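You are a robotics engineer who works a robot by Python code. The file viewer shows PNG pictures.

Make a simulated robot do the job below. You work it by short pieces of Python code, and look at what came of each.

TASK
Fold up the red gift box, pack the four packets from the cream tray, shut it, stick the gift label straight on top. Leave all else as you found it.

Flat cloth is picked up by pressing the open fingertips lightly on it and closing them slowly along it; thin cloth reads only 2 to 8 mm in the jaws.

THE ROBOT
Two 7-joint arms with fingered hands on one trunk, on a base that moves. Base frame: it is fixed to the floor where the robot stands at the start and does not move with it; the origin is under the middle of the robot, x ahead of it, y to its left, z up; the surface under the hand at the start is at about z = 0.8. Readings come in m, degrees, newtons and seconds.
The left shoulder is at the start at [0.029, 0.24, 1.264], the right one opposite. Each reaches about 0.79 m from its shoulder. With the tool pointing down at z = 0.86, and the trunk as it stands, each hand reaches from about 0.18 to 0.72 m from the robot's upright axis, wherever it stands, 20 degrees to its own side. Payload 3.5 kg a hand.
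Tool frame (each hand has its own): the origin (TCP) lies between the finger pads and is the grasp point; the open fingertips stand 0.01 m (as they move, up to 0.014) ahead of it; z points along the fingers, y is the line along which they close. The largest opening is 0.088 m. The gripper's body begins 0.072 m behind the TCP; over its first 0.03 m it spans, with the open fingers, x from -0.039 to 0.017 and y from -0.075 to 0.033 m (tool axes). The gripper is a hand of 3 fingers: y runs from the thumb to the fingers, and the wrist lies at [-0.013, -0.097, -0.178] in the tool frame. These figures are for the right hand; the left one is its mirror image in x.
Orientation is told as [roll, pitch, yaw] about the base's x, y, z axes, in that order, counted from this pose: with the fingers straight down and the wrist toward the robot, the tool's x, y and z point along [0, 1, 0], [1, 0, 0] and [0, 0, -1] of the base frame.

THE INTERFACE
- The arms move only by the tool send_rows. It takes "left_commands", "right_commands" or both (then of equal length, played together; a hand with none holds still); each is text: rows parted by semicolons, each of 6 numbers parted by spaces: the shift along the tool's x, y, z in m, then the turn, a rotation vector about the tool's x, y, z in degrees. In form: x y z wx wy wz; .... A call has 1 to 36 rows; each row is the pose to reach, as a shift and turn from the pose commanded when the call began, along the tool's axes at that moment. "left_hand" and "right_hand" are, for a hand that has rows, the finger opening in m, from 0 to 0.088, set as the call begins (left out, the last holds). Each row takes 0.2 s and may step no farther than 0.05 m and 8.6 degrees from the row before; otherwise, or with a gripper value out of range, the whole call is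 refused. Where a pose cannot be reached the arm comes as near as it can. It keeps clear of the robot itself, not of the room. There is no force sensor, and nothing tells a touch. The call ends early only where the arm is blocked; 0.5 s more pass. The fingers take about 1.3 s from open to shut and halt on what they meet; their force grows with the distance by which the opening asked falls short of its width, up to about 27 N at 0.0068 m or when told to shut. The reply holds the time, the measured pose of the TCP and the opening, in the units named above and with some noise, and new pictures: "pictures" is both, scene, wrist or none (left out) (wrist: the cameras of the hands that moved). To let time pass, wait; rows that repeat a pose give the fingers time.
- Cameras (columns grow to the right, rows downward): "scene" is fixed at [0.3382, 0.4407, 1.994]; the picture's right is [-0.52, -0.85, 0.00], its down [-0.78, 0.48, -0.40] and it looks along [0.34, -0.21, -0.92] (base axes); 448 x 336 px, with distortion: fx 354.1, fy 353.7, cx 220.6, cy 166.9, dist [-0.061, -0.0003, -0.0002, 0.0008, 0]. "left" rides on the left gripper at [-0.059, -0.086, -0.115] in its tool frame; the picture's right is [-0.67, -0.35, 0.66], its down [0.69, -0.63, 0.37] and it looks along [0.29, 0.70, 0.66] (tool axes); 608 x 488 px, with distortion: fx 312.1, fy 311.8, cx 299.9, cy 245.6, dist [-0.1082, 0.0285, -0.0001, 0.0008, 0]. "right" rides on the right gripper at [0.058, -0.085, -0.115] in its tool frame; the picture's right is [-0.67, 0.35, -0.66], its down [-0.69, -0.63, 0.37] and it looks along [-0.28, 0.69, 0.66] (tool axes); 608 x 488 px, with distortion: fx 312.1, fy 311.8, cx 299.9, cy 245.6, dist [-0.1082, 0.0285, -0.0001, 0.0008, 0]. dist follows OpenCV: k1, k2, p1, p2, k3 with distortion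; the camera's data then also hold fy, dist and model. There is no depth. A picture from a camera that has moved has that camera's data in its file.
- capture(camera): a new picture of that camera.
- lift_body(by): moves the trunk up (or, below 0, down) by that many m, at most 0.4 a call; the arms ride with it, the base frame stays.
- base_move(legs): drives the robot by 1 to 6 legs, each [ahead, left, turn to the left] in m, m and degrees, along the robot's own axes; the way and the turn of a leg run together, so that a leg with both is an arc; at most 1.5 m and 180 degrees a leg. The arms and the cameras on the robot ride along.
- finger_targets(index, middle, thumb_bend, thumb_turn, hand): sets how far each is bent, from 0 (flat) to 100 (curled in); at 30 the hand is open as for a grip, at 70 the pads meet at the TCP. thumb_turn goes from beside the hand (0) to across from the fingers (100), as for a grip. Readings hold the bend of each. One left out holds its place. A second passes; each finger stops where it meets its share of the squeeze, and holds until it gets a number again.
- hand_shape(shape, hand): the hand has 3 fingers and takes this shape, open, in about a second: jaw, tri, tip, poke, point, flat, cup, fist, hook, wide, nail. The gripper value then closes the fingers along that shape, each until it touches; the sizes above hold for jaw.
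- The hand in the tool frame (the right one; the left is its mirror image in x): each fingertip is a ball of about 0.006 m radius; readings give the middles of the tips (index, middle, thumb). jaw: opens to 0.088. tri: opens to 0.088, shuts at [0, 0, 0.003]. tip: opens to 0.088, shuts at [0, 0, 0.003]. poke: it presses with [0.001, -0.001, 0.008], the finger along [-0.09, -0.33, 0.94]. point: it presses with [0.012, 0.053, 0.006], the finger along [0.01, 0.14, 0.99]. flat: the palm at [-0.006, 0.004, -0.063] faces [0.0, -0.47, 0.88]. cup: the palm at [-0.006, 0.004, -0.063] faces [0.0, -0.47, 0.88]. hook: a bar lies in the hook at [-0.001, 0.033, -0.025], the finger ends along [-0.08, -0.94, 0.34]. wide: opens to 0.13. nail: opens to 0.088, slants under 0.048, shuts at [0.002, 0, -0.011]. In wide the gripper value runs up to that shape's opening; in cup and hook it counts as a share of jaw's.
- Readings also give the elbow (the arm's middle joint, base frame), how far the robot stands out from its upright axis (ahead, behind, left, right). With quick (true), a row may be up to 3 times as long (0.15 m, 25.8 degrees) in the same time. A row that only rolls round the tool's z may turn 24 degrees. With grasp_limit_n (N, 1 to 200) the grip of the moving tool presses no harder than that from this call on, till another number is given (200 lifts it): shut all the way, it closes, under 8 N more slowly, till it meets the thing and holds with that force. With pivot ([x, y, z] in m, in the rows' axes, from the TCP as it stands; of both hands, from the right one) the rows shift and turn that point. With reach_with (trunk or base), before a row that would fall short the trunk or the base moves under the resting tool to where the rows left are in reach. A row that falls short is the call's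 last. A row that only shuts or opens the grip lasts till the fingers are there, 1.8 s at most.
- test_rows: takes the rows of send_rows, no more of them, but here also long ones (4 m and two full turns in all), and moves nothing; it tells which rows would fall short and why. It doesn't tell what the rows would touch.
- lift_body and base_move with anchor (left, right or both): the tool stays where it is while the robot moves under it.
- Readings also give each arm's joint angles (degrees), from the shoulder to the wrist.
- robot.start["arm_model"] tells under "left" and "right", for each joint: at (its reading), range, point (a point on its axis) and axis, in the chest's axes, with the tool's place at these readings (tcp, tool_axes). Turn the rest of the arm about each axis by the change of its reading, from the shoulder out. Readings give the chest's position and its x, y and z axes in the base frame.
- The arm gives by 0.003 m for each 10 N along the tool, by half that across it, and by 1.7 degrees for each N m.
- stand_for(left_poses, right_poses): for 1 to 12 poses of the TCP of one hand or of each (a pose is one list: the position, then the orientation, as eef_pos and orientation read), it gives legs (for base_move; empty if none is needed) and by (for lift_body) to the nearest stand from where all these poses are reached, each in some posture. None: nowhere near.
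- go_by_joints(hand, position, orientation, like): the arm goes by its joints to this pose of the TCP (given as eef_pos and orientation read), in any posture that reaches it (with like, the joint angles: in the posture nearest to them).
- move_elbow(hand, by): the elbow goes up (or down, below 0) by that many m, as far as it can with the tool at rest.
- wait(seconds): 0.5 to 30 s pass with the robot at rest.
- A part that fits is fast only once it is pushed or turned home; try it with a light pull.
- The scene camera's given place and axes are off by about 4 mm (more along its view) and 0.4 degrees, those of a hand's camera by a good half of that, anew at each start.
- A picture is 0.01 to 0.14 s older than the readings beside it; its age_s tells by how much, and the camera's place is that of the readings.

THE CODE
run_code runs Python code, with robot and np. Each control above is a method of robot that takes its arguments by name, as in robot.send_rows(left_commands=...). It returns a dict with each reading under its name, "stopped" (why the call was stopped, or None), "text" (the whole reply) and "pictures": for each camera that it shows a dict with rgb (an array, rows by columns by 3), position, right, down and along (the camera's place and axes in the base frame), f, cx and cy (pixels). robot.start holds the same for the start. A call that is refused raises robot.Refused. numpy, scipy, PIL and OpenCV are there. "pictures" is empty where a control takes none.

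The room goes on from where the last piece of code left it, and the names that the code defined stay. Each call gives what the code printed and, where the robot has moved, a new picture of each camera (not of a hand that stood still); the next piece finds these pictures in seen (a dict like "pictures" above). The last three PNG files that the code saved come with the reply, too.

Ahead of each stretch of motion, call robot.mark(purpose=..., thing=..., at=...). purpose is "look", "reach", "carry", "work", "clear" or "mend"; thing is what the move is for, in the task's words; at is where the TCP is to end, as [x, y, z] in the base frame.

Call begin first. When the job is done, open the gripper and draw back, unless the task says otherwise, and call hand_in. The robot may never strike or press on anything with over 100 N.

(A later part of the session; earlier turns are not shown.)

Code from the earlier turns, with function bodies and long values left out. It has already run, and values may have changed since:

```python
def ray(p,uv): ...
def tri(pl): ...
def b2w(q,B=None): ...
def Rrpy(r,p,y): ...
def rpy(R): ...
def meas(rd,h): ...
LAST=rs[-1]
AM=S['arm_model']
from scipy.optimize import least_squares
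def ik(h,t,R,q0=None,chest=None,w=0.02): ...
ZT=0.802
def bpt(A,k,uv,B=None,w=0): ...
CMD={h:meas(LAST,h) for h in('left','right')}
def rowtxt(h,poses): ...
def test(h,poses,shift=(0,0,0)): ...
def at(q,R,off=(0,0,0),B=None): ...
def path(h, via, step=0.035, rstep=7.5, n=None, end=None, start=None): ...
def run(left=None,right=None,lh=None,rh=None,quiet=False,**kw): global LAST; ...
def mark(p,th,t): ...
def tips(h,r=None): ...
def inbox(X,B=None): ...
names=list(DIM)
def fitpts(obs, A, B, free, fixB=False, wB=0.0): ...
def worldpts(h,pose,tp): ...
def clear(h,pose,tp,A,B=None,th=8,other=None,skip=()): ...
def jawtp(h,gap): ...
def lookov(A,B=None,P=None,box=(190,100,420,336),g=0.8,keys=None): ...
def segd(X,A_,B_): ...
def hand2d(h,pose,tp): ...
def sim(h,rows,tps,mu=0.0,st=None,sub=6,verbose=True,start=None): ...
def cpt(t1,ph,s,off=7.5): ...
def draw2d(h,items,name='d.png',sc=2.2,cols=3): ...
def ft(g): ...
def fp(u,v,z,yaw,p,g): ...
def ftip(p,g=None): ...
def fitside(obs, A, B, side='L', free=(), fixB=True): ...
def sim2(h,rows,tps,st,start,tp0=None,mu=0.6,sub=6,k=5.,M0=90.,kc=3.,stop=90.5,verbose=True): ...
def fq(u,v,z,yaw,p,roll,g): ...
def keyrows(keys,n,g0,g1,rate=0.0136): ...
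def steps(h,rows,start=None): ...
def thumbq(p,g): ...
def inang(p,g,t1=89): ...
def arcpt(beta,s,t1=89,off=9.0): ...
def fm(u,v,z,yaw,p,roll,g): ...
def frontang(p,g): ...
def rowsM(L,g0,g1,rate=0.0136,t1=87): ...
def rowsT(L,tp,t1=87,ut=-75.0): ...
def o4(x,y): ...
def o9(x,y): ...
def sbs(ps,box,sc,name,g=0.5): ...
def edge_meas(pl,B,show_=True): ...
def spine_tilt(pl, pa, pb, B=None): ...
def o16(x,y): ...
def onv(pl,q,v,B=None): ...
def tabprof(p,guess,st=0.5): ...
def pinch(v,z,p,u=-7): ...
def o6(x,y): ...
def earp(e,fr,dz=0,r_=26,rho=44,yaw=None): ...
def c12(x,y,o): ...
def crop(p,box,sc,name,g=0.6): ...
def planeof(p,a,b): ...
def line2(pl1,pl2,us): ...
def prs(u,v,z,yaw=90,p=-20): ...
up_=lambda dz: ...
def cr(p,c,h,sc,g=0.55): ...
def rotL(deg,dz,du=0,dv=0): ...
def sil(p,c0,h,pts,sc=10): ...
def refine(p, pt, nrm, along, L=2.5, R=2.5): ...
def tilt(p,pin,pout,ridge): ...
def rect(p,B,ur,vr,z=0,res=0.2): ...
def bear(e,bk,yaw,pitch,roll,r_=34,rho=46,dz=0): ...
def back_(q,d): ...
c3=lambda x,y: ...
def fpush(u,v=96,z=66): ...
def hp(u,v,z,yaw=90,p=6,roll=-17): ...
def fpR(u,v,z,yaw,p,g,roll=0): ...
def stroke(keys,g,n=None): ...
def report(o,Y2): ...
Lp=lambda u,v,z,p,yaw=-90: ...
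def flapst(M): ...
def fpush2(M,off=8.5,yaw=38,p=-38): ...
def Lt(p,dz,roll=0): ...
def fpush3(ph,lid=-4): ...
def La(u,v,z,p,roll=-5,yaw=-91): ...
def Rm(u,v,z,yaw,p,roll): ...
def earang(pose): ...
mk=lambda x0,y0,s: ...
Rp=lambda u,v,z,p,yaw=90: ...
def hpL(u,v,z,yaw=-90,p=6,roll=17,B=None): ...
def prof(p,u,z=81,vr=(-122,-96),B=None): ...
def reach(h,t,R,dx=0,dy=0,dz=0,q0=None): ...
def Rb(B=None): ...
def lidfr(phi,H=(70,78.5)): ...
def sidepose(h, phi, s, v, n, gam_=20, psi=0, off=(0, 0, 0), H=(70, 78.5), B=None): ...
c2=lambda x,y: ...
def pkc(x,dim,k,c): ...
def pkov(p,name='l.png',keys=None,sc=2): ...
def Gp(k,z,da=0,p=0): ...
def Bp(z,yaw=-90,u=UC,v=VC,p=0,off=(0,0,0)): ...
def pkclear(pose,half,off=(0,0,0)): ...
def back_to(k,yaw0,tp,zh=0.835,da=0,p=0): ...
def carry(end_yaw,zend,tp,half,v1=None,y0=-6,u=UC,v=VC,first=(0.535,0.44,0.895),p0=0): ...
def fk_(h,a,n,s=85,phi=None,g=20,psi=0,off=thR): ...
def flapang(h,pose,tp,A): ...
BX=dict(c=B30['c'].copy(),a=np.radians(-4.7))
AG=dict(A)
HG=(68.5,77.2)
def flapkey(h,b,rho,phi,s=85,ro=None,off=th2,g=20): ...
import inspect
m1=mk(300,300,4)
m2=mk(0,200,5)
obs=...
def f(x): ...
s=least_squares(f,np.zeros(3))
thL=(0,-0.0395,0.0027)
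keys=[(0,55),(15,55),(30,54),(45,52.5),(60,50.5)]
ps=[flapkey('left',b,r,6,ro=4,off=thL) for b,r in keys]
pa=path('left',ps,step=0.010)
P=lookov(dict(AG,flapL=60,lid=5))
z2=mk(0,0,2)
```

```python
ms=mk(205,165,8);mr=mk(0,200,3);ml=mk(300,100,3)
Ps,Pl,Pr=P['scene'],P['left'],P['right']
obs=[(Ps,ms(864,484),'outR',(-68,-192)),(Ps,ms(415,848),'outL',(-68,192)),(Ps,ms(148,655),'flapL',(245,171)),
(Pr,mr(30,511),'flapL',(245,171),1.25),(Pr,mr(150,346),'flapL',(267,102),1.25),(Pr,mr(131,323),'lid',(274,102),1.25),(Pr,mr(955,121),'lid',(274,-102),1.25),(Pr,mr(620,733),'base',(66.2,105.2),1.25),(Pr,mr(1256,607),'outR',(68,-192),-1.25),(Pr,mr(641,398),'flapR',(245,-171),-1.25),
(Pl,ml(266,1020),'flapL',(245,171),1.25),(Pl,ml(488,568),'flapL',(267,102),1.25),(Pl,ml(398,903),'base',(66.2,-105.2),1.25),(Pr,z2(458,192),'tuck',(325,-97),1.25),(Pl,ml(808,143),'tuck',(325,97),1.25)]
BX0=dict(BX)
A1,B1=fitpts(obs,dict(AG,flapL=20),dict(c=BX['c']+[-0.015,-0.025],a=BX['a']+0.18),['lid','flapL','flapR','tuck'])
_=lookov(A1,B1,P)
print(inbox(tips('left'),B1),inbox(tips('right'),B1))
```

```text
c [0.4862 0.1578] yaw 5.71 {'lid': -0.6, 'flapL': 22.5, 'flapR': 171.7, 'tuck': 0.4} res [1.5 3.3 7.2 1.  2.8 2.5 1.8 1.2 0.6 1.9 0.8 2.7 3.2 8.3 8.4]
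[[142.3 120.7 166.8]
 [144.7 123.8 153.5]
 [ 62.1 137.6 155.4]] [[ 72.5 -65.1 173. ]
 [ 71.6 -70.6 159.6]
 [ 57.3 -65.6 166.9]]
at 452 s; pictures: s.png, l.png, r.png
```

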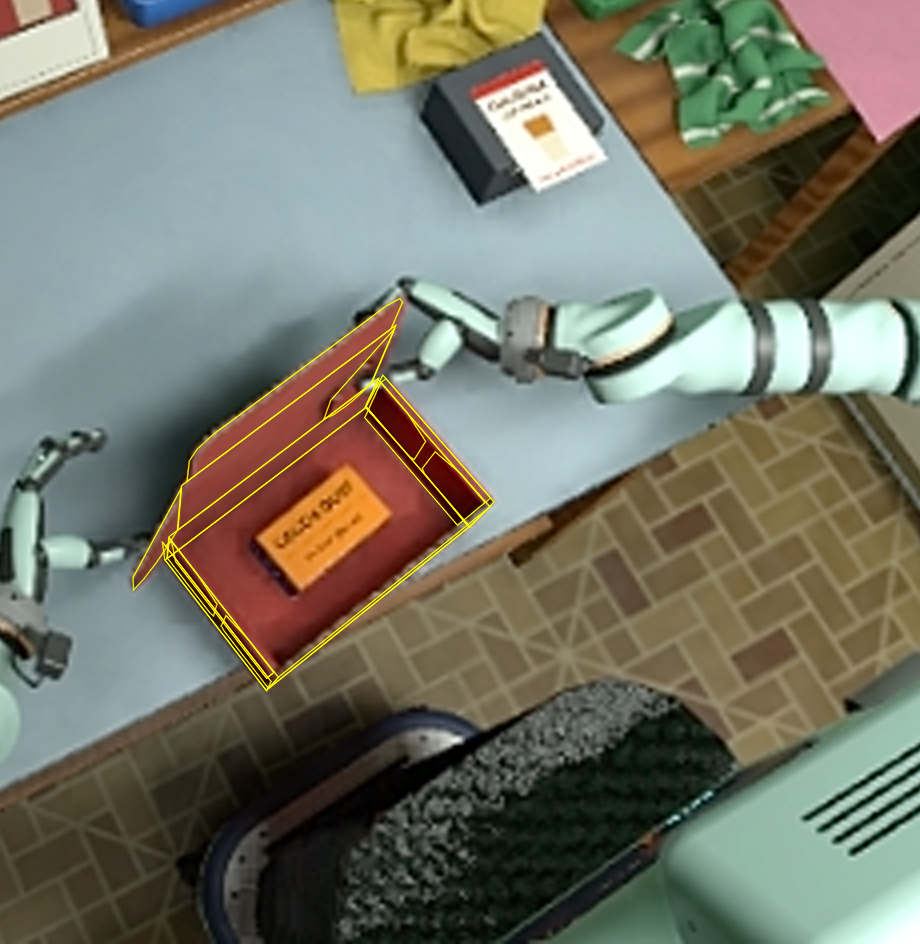

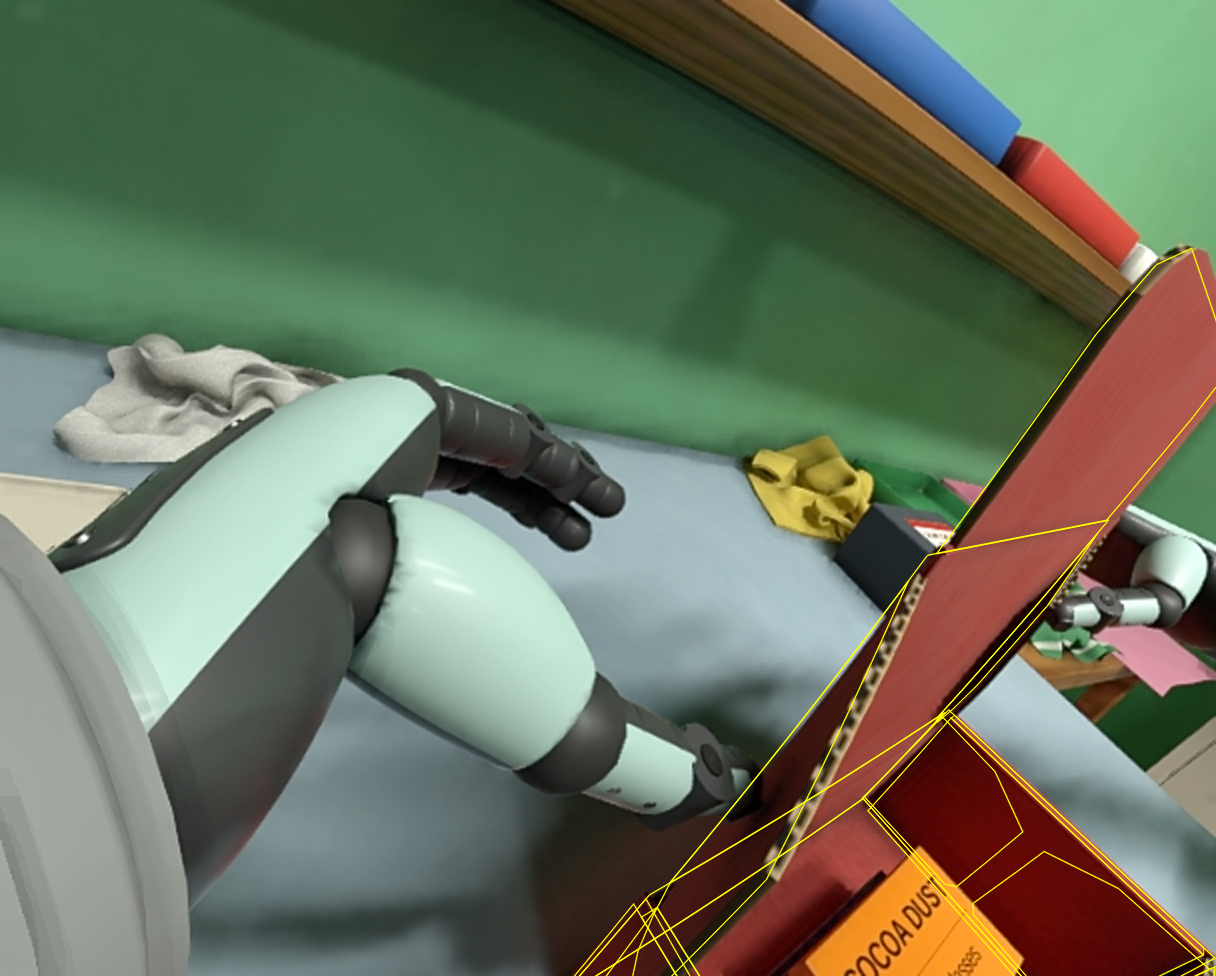

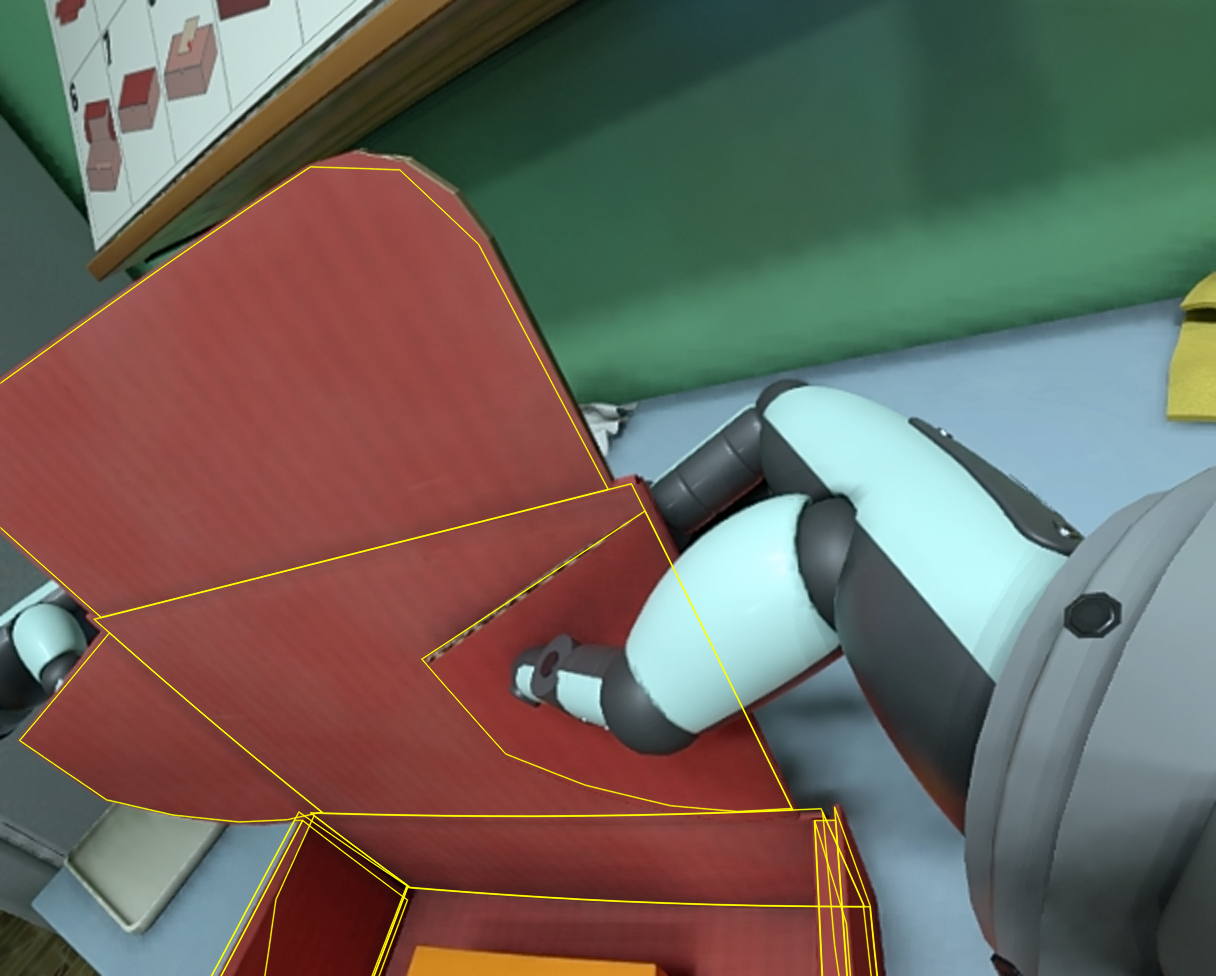

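```python
tpR=np.array(LAST['right_fingertips'])*1000
print(tpR, LAST['right_bend'], inbox(meas(LAST,'right')[0],B1), inbox(CMD['right'][0],B1))
pr=meas(LAST,'right')
for k,(X,r_) in worldpts('right',pr,tpR).items():
    if k in('index','middle','thumb','fingers'):
        print(k);print(np.c_[inbox(X,B1),r_][::2].round(0))
print(list(worldpts('right',pr,tpR)))
```

```text
[[  5.5  -4.5   1.8]
 [ -9.   -4.2   1.1]
 [ -1.6 -19.3   1. ]] [73.0, 74.0, 60.0, 100.0] [ 76.2 -69.3 168.4] [ 77.3 -71.5 167.7]
index
[[  88. -133.  200.    8.]
 [  87. -123.  196.    8.]
 [  86. -114.  192.    8.]
 [  86. -104.  188.    8.]
 [  85.  -94.  184.    8.]
 [  83.  -89.  182.    7.]
 [  79.  -80.  179.    7.]
 [  75.  -70.  175.    7.]]
middle
[[  90. -138.  181.    8.]
 [  92. -128.  177.    8.]
 [  93. -118.  174.    8.]
 [  94. -107.  170.    8.]
 [  95.  -97.  167.    8.]
 [  92.  -93.  166.    7.]
 [  85.  -86.  164.    7.]
 [  78.  -78.  162.    7.]
 [  72.  -71.  160.    6.]]
thumb
[[  43. -135.  203.   12.]
 [  43. -126.  197.   12.]
 [  43. -117.  192.   12.]
 [  43. -108.  187.   11.]
 [  43.  -99.  181.   11.]
 [  45.  -94.  179.    8.]
 [  48.  -83.  174.    8.]
 [  50.  -77.  172.    8.]
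 [  57.  -66.  167.    6.]]
['index', 'middle', 'thumb', 'palm', 'wrist', 'cam']
at 452 s; pictures: none, as the robot has not moved
```

```python
def pinchL(b,phi,psi,B,rho=53,s=88,gam=20,ro=None,off=(0,0,0.002),w=0):
    b=np.radians(b);a=rho*np.cos(b)+w*np.sin(b);n=-rho*np.sin(b)+w*np.cos(b)
    o,es,no=lidfr(phi,HG)
    R=sidepose('left',phi if ro is None else ro,0,0,0,gam,psi,H=HG,B=B)[1]
    return at(o+es*s+np.array([0,102+a,0])+no*n,R,off,B)
def turnB(B,deg,pv):
    # turn box frame about box point pv (mm)
    p=b2w([pv[0]/1000,pv[1]/1000,ZT],B)[:2];a=np.radians(deg);M=np.array([[np.cos(a),-np.sin(a)],[np.sin(a),np.cos(a)]])
    return dict(c=p+M@(B['c']-p),a=B['a']+a)
B2=turnB(B1,-10.4,(68,-67));print(B2,BX)
q=None
for (b,phi,psi,B,ro) in [(15,0,15,B1,None),(40,0,30,turnB(B1,-5,(68,-67)),None),(70,0,45,B2,None),(95,0,58,B2,None),(95,20,58,B2,0),(95,42,58,B2,0),(95,42,58,B2,20),(95,42,40,B2,20),(95,42,25,B2,20),(95,42,25,B2,0)]:
    p=pinchL(b,phi,psi,B,ro=ro);q,e,el=ik('left',*p,q)
    W=p[0]+p[1]@[0.013,-0.097,-0.178]
    print(b,phi,psi,ro,np.round(rpy(p[1])),q.round(),round(e,1),'wrist',W.round(3),'el',el.round(2),test('left',[p]),clear('left',p,jawtp('left',0.003),dict(A1,lid=phi,flapL=b),B,th=6,skip=('flapL',)))
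print(AM['left']['range'])
```

```text
{'c': array([0.4982, 0.1702]), 'a': np.float64(-0.0818216050427014)} {'c': array([0.5073, 0.1678]), 'a': np.float64(-0.08203047484373349)}
15 0 15 None [-71.  -5.  20.] [ 25.  70. -57. 133. 134.  42. -22.] 0.0 wrist [0.371 0.445 1.006] el [[0.15 0.36 1.19]
 [0.16 0.42 1.19]
 [0.18 0.51 1.17]
 [0.25 0.69 1.09]
 [0.3  0.62 1.05]
 [0.37 0.44 1.01]
 [0.42 0.42 0.99]] ['every row is in reach'] []
40 0 30 None [-73. -10.  29.] [ 20.  62. -57. 135. 123.  58. -34.] 0.0 wrist [0.349 0.41  0.992] el [[0.15 0.36 1.19]
 [0.15 0.42 1.19]
 [0.17 0.5  1.15]
 [0.24 0.67 1.04]
 [0.29 0.59 1.01]
 [0.35 0.41 0.99]
 [0.4  0.39 0.98]] ['every row is in reach'] []
70 0 45 None [-76. -14.  39.] [ 16.  49. -56. 132. 111.  69. -44.] 0.0 wrist [0.336 0.364 0.975] el [[0.15 0.36 1.19]
 [0.15 0.42 1.19]
 [0.17 0.49 1.13]
 [0.23 0.63 0.98]
 [0.27 0.55 0.96]
 [0.34 0.36 0.98]
 [0.39 0.35 0.97]] ['every row is in reach'] []
95 0 58 None [-79. -17.  52.] [ 11.  31. -56. 127.  93.  79. -55.] 0.0 wrist [0.32  0.299 0.959] el [[0.15 0.36 1.19]
 [0.15 0.42 1.19]
 [0.16 0.47 1.12]
 [0.2  0.56 0.93]
 [0.25 0.47 0.92]
 [0.32 0.3  0.96]
 [0.38 0.3  0.96]] ['every row is in reach'] []
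95 20 58 0 [-79. -17.  52.] [  6.  32. -59. 126.  86.  79. -50.] 0.0 wrist [0.293 0.302 0.936] el [[0.15 0.36 1.19]
 [0.15 0.42 1.19]
 [0.15 0.47 1.12]
 [0.17 0.56 0.92]
 [0.22 0.48 0.91]
 [0.29 0.3  0.94]
 [0.35 0.3  0.94]] ['every row is in reach'] []
95 42 58 0 [-79. -17.  52.] [  4.  33. -62. 121.  79.  80. -43.] 0.0 wrist [0.275 0.303 0.902] el [[0.15 0.36 1.19]
 [0.15 0.42 1.19]
 [0.15 0.47 1.12]
 [0.16 0.56 0.92]
 [0.2  0.48 0.9 ]
 [0.27 0.3  0.9 ]
 [0.33 0.3  0.9 ]] ['every row is in reach'] []
95 42 58 20 [-98. -27.  59.] [  8.  31. -66. 105.  52.  90. -25.] 0.0 wrist [0.29  0.302 0.832] el [[0.15 0.36 1.19]
 [0.15 0.42 1.19]
 [0.16 0.47 1.11]
 [0.18 0.55 0.92]
 [0.22 0.48 0.87]
 [0.29 0.3  0.83]
 [0.34 0.3  0.85]] ['every row is in reach'] [(2, 'thumb', 'front', (-160, 97, -4))]
95 42 40 20 [-88. -28.  38.] [ 16.  45. -72. 113.  65.  76. -18.] 0.0 wrist [0.3   0.36  0.857] el [[0.15 0.36 1.19]
 [0.15 0.42 1.19]
 [0.17 0.49 1.13]
 [0.22 0.61 0.97]
 [0.25 0.54 0.91]
 [0.3  0.36 0.86]
 [0.35 0.34 0.87]] ['every row is in reach'] []
95 42 25 20 [-81. -26.  22.] [ 24.  55. -77. 117.  74.  63.  -8.] 0.0 wrist [0.323 0.402 0.881] el [[0.15 0.36 1.19]
 [0.16 0.42 1.19]
 [0.18 0.5  1.14]
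 [0.25 0.65 1.01]
 [0.28 0.58 0.95]
 [0.32 0.4  0.88]
 [0.37 0.37 0.89]] ['every row is in reach'] []
95 42 25 0 [-72.  -8.  19.] [ 33.  62. -82. 129. 106.  60. -18.] 0.0 wrist [0.323 0.402 0.939] el [[0.15 0.36 1.19]
 [0.16 0.42 1.19]
 [0.19 0.5  1.16]
 [0.28 0.66 1.05]
 [0.3  0.58 1.  ]
 [0.32 0.4  0.94]
 [0.37 0.37 0.93]] ['every row is in reach'] []
[[-66.0, 170.0], [-23.0, 147.0], [-147.0, 147.0], [2.0, 144.0], [-164.0, 164.0], [-164.0, 164.0], [-172.0, 172.0]]
at 452 s; pictures: scene
```

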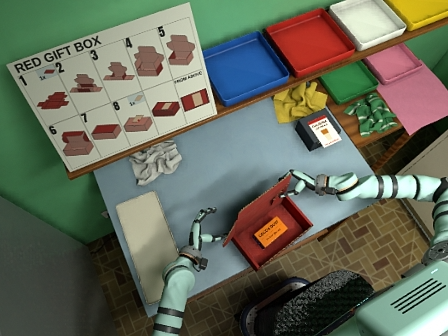

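```python
pin=pinchL(14,-0.6,14,B1,rho=53,s=88)
R0=CMD['left'][1];Rm=sidepose('left',1,0,0,0,20,-3,H=HG,B=B1)[1];Rn=sidepose('left',0,0,0,0,20,5,H=HG,B=B1)[1]
print(inbox(CMD['left'][0],B1))
via=[at((100,160,162),R0,B=B1),at((88,184,164),Rm,B=B1),at((60,191,166),Rn,B=B1),at((52,176,166),pin[1],B=B1),pin]
pa=path('left',via,step=0.022,end=0.010)
for p in pa: print(inbox(p[0],B1),np.round(rpy(p[1])),[clear('left',p,jawtp('left',0.04),dict(A1,flapL=b),B1,th=9) for b in (8,22)])
print(test('left',pa))
```

```text
[104.9 131.1 161.2]
[101.8 152.7 161.7] [0. 0. 0.] [[(3, 'thumb', 'flapL', (233, 169, -14))], []]
[ 95.6 173.4 162.8] [0. 2. 2.] [[(1, 'thumb', 'flapL', (230, 175, -9))], []]
[ 83.6 185.7 164.4] [0. 4. 9.] [[(7, 'thumb', 'flapL', (232, 186, 2))], []]
[ 62.5 190.6 165.9] [ 0.  3. 14.] [[], []]
[ 54.4 185.5 166. ] [-0.  1. 21.] [[], []]
[ 53.1 167.5 166. ] [-0. -0. 24.] [[], []]
[ 56.1 155.2 166. ] [-0. -0. 24.] [[], []]
['every row is in reach']
at 452 s; pictures: scene
```

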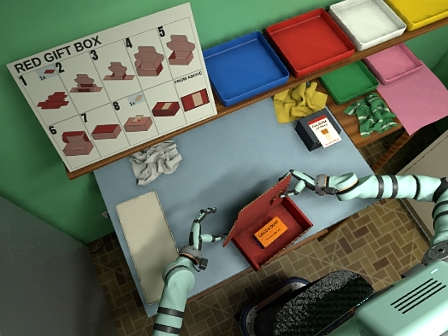

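```python
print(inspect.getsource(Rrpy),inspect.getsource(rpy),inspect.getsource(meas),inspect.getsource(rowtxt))
R0=np.array([[0,1,0],[1,0,0],[0,0,-1.]]).T
print(rpy(CMD['left'][1]),LAST['left_orientation'])
# names that helpers read as globals
import types
gl=set()
for k,f_ in list(globals().items()):
    if isinstance(f_,types.FunctionType) and f_.__globals__ is globals():
        def names(c):
            s=set(c.co_names)
            for x in c.co_consts:
                if isinstance(x,types.CodeType): s|=names(x)
            return s
        gl|={n for n in names(f_.__code__) if n in globals() and not callable(globals()[n]) and not isinstance(globals()[n],types.ModuleType)}
print(sorted(gl))
```

```text
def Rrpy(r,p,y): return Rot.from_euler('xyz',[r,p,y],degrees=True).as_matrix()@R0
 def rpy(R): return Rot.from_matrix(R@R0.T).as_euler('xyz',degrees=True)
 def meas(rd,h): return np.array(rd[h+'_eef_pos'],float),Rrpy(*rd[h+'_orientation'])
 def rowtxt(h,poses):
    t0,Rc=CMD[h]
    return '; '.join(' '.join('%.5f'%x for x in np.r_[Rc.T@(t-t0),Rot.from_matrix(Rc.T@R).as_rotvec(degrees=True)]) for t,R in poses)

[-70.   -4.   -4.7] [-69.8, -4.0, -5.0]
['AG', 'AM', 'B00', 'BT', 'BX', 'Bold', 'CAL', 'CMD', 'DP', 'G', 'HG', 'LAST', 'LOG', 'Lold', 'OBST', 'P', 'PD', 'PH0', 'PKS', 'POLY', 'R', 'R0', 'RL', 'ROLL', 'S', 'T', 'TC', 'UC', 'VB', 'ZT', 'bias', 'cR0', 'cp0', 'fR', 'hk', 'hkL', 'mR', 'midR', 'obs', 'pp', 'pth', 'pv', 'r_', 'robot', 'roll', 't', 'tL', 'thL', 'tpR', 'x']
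at 452 s; pictures: none, as the robot has not moved
```

```python
pin=pinchL(14,-0.6,14,B1,rho=53,s=88)
Ra=CMD['left'][1];Rm=sidepose('left',1,0,0,0,20,-3,H=HG,B=B1)[1];Rn=sidepose('left',0,0,0,0,20,5,H=HG,B=B1)[1]
via=[at((105,162,162),Ra,B=B1),at((93,186,164),Rm,B=B1),at((62,192,166),Rn,B=B1),at((52,176,166),pin[1],B=B1),pin]
pa=path('left',via,step=0.022,end=0.010)
cl=[[clear('left',p,jawtp('left',0.04),dict(A1,flapL=b),B1,th=5) for b in (8,22)] for p in pa]
for p,c in zip(pa,cl): print(inbox(p[0],B1),np.round(rpy(p[1])),c)
tt=test('left',pa);print(tt)
if tt==['every row is in reach'] and abs(rpy(pa[-1][1])[0]+70)<5:
    mark('mend','left flap of the lid',pin[0])
    r=run(left=pa,lh=0.04)
    print(inbox(tips('left'),B1), inbox(tips('right'),B1))
    P=lookov(dict(A1,flapL=14),B1)
```

```text
[105.6 150.7 161.6] [-70.  -4.  -5.] [[], []]
[103.5 170.1 162.4] [-70.  -3.  -4.] [[], []]
[ 95.6 184.5 163.7] [-70.  -0.   2.] [[], []]
[ 77.2 189.6 165.2] [-70.  -1.   6.] [[], []]
[ 60.3 191.8 166. ] [-70.  -2.  12.] [[], []]
[ 53.3 182.2 166. ] [-70.  -4.  18.] [[], []]
[ 53.4 166.  166. ] [-70.  -4.  19.] [[], []]
[ 56.1 155.2 166. ] [-70.  -4.  19.] [[], []]
['every row is in reach']
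{"left joints allow a turn about the tool's z of": [300.0, -30.0]}
left pos [0.5265 0.3183 0.9675] box [  6.8 151.6 165.5] rpy [-70.2, -3.9, 18.6] err mm [-0.1  0.4 -0.5] deg [ 0.1  0.3 -0.3] gap 0.0396 bend [52.0, 52.0, 51.0, 100.0]
   tips [[-4.7, 25.7, 3.3], [8.8, 26.7, 3.6], [-0.3, -26.0, 1.5]] q [37.2, 75.3, -71.3, 133.1, 127.1, 45.3, -11.4]
[[ 81.9 156.8 170.5]
 [ 82.8 161.4 157.8]
 [ 31.2 148.4 163.5]] [[ 73.  -66.8 172.2]
 [ 72.2 -70.4 159.8]
 [ 57.5 -66.1 167.3]]
at 454 s; pictures: scene, left, s.png, l.png, r.png
```

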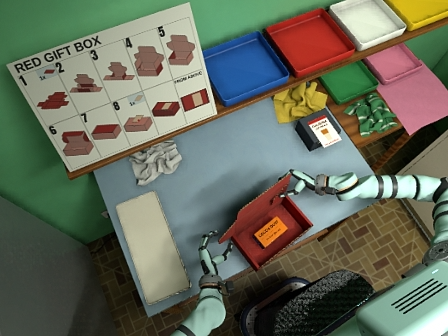

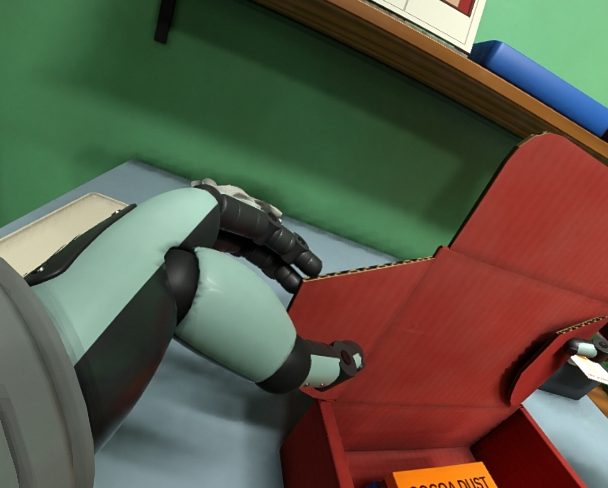

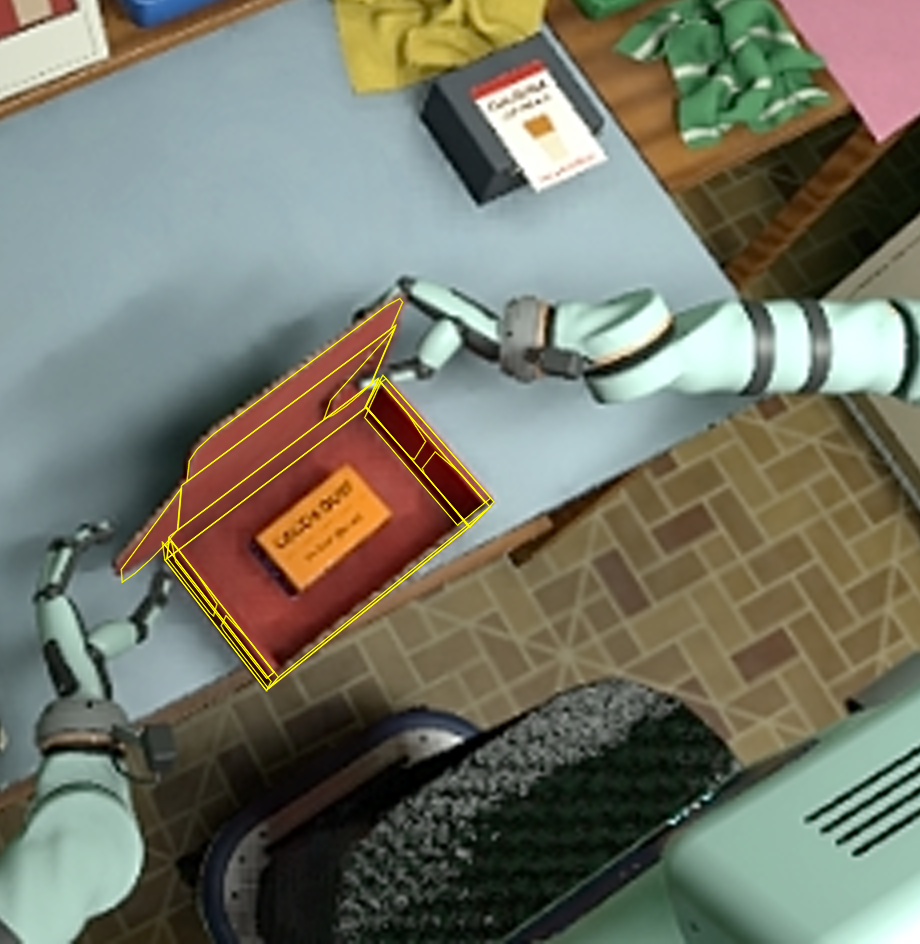

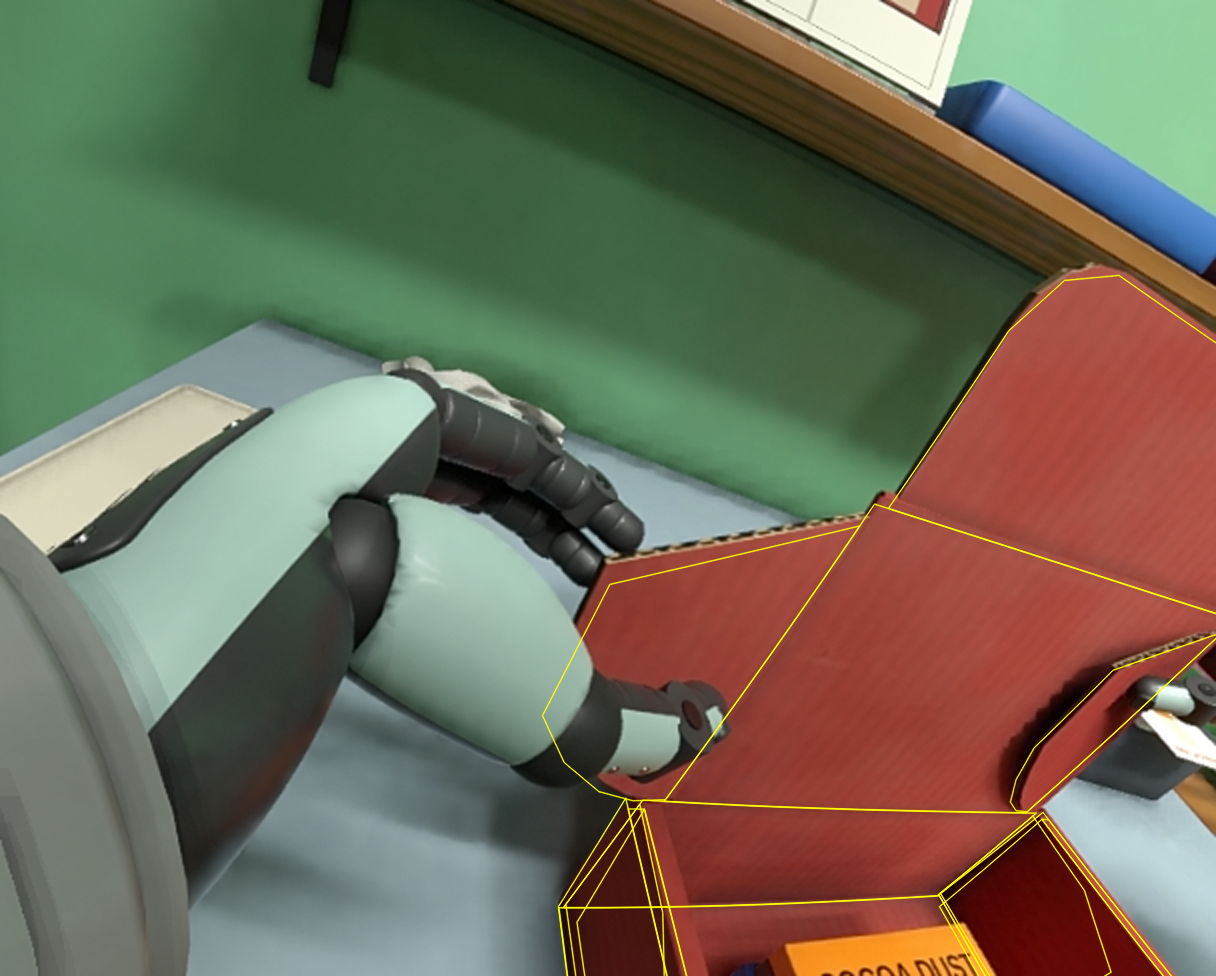

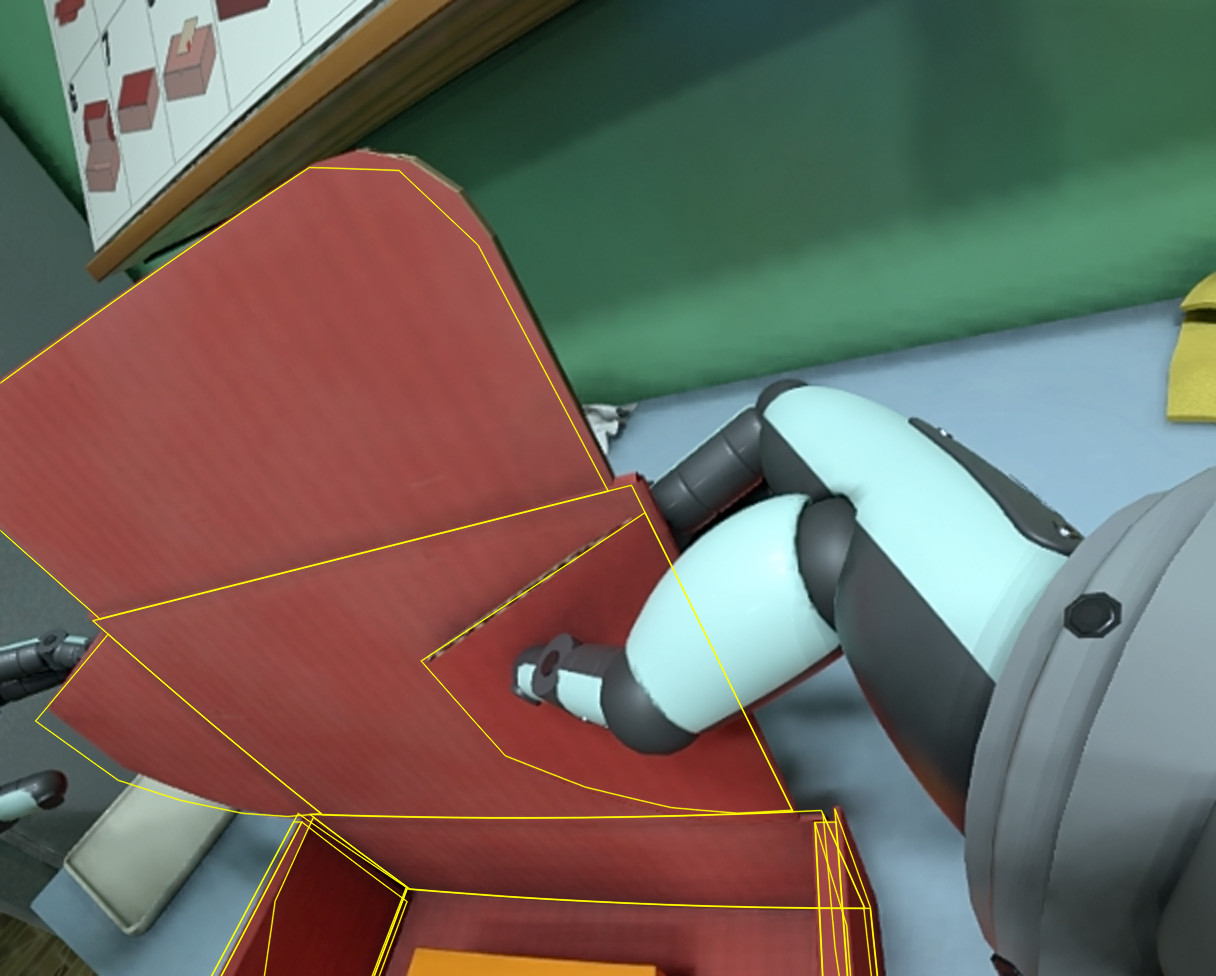

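```python
pin2=pinchL(10,-0.6,14,B1,rho=53,s=89)
mark('mend','left flap of the lid',pin2[0])
r=run(left=[pin2]*6,lh=0.0,grasp_limit_n=12)
print(inbox(tips('left'),B1), inbox(tips('right'),B1))
P=lookov(dict(A1,flapL=9),B1)
```

```text
{"left joints allow a turn about the tool's z of": [300.0, -30.0]}
left pos [0.5314 0.3192 0.969 ] box [ 11.6 152.9 167. ] rpy [-70.1, -4.2, 18.6] err mm [1.3 0.2 0. ] deg [ 0.3  0.1 -0.3] gap 0.0006 bend [71.0, 71.0, 68.0, 100.0]
   tips [[-5.4, 3.2, 2.8], [10.3, 2.9, 3.0], [-0.2, -7.3, 2.1]] q [37.7, 75.3, -71.1, 132.4, 127.5, 44.5, -10.8]
[[ 64.9 152.4 171.3]
 [ 64.5 157.6 156.5]
 [ 54.5 152.5 165.9]] [[ 72.9 -66.9 172.2]
 [ 72.2 -70.5 159.8]
 [ 57.4 -66.2 167.3]]
at 457 s; pictures: scene, left, s.png, l.png, r.png
```

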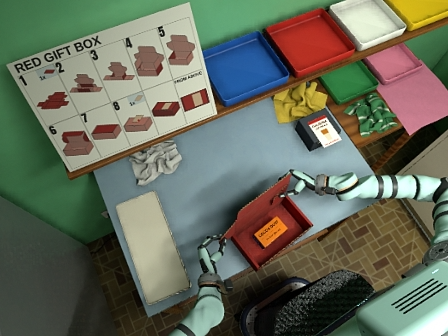

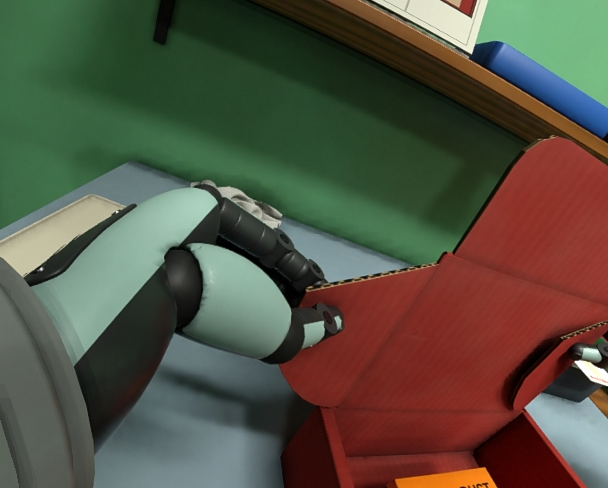

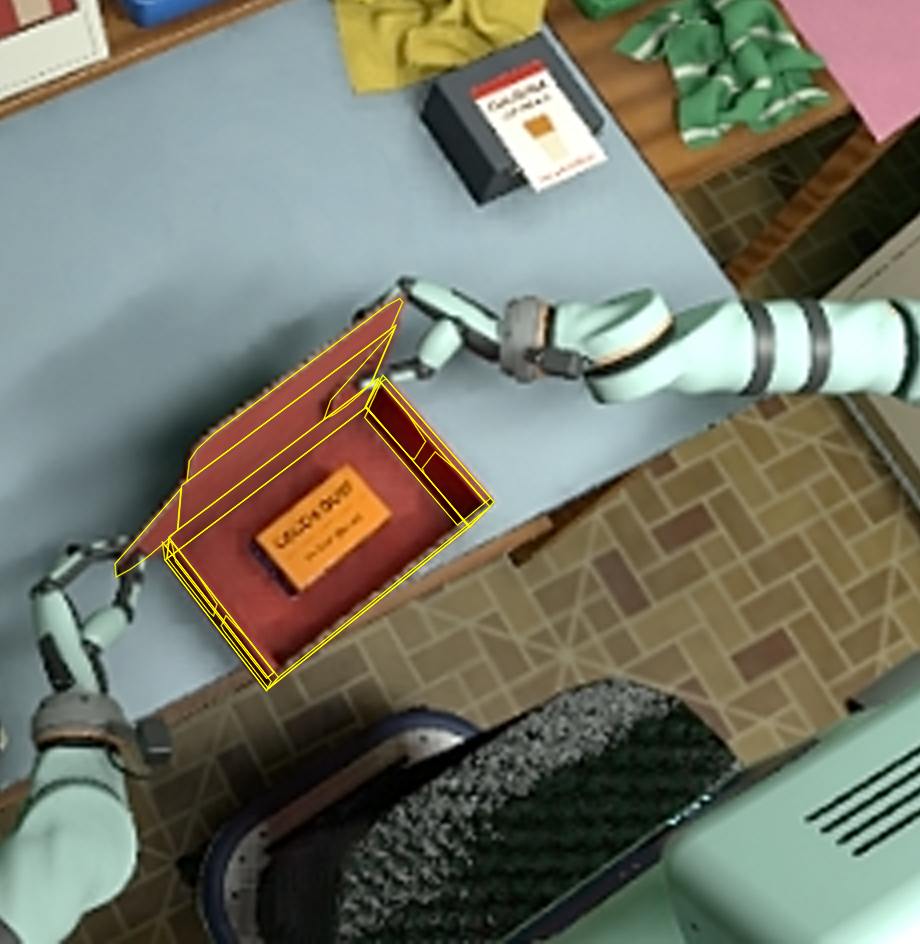

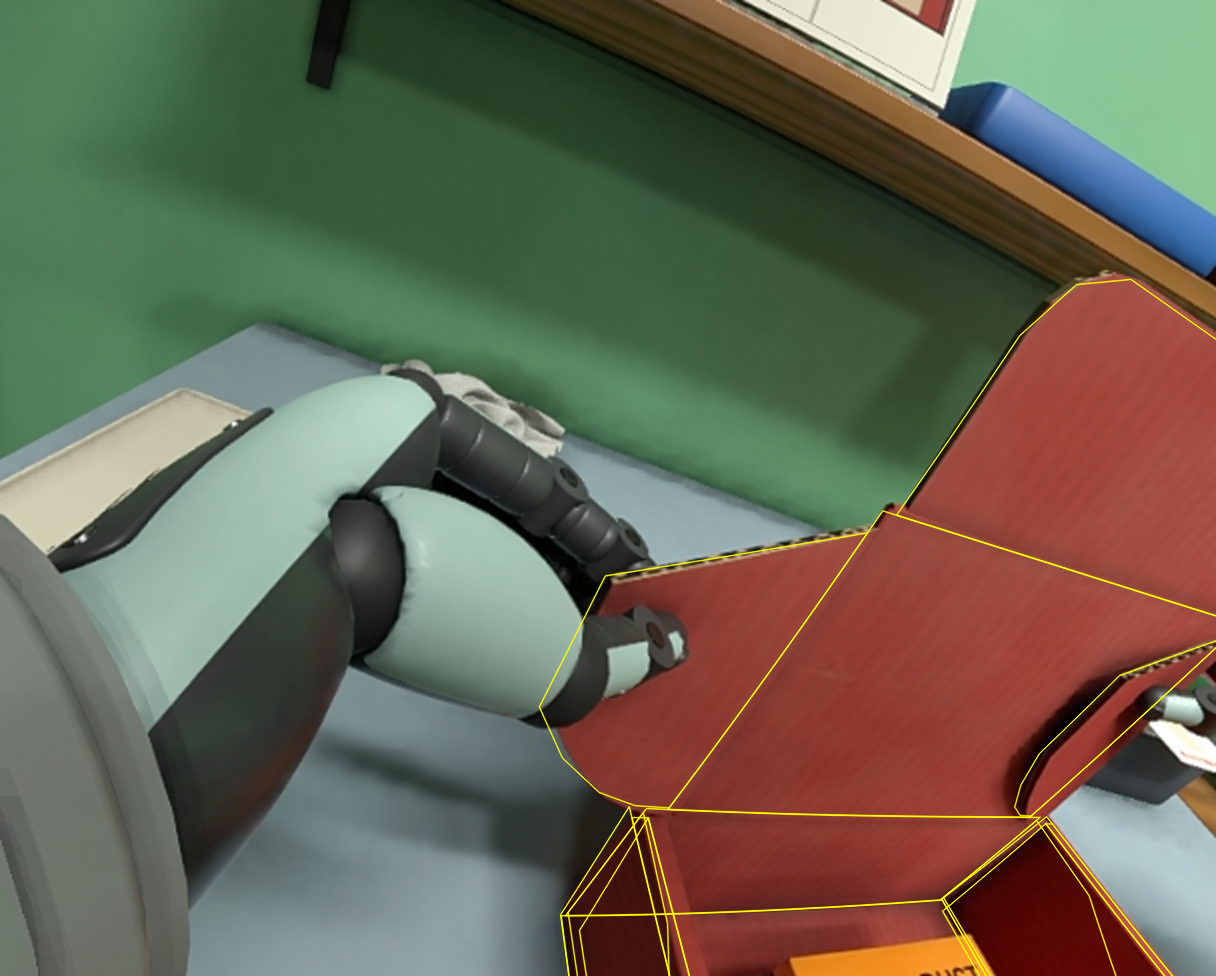

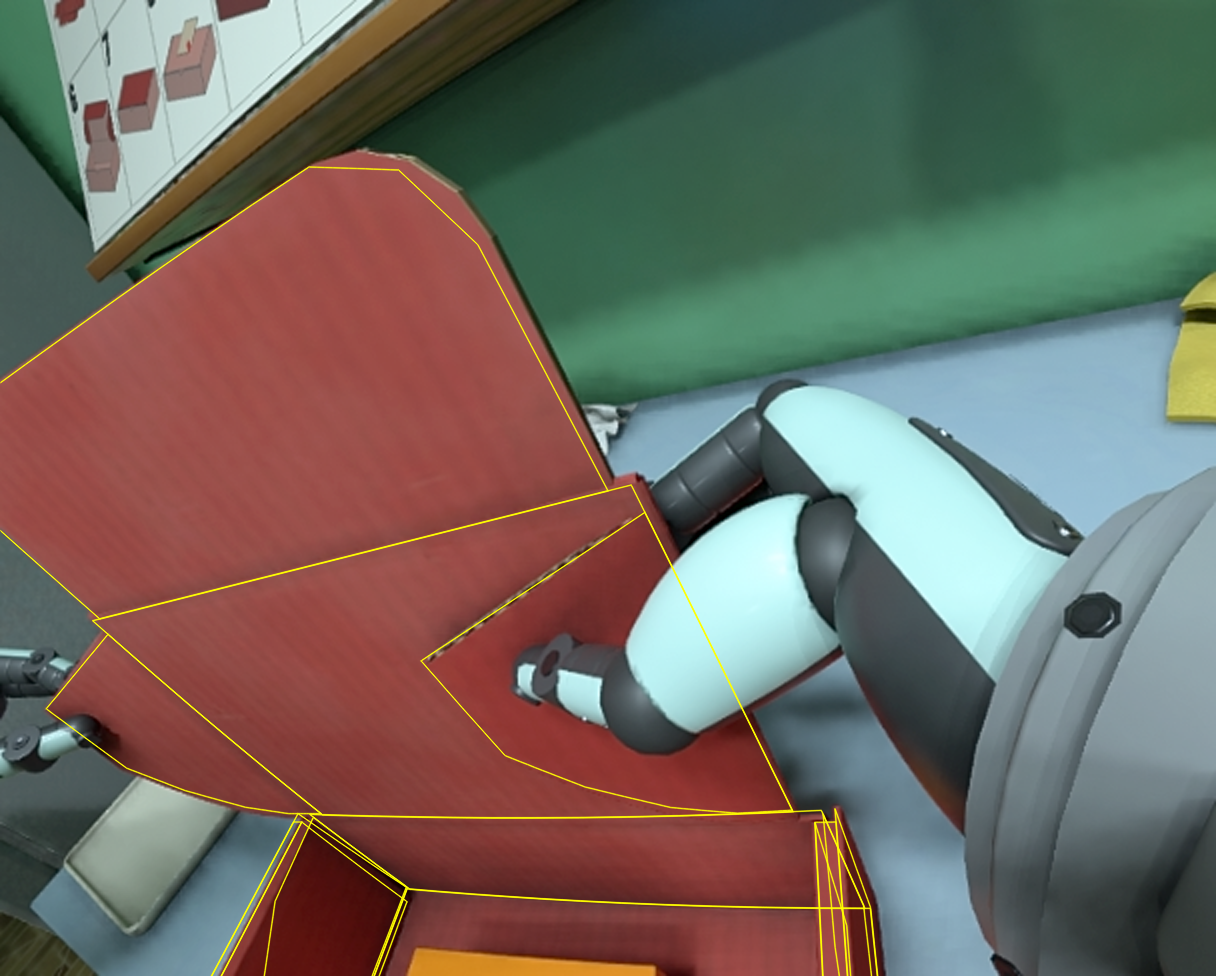

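```python
offL=(0.001,-0.0021,0.0025)
p0=pinchL(10.6,-0.6,14,B1,rho=52.6,s=88,off=offL);print((p0[0]-CMD['left'][0])*1000)
keys=[(20,22,0),(35,33,-1),(50,42,-4),(65,49,-7),(80,54,-9.5),(94,57,-10.4)]
ps=[pinchL(b,0,psi,turnB(B1,tn,(68,-67)),rho=52.6,s=88.5,off=offL) for b,psi,tn in keys]
pa=path('left',ps,step=0.008,rstep=4.5)
tt=test('left',pa);print(len(pa),tt)
if tt==['every row is in reach']:
    mark('work','left flap of the lid',ps[-1][0])
    r=run(left=pa)
    print(inbox(tips('left'),B2), inbox(tips('right'),B2))
    P=lookov(dict(A1,flapL=94,lid=0),B2)
```

```text
[1.43   0.2424 0.2642]
10 ['every row is in reach']
{"left joints allow a turn about the tool's z of": [360.0, -140.0]}
left pos [0.5219 0.2725 0.9669] box [  5.9 105.6 164.9] rpy [-78.7, -16.5, 51.1] err mm [ 0.4  2.9 -2.8] deg [-0.1  0.2  0.5] gap 0.0 bend [70.0, 71.0, 68.0, 100.0]
   tips [[-4.1, 5.9, 3.0], [9.4, 1.7, 2.5], [-1.4, -8.5, 1.9]] q [21.8, 39.9, -66.6, 128.9, 91.3, 94.4, -53.6]
[[ 21.  105.6 169.9]
 [ 18.2 107.1 156.1]
 [ 12.3  95.7 163.4]] [[ 73.2 -67.7 172.7]
 [ 73.3 -73.6 160.5]
 [ 59.2 -70.5 168.1]]
at 459 s; pictures: scene, left, s.png, l.png, r.png
```

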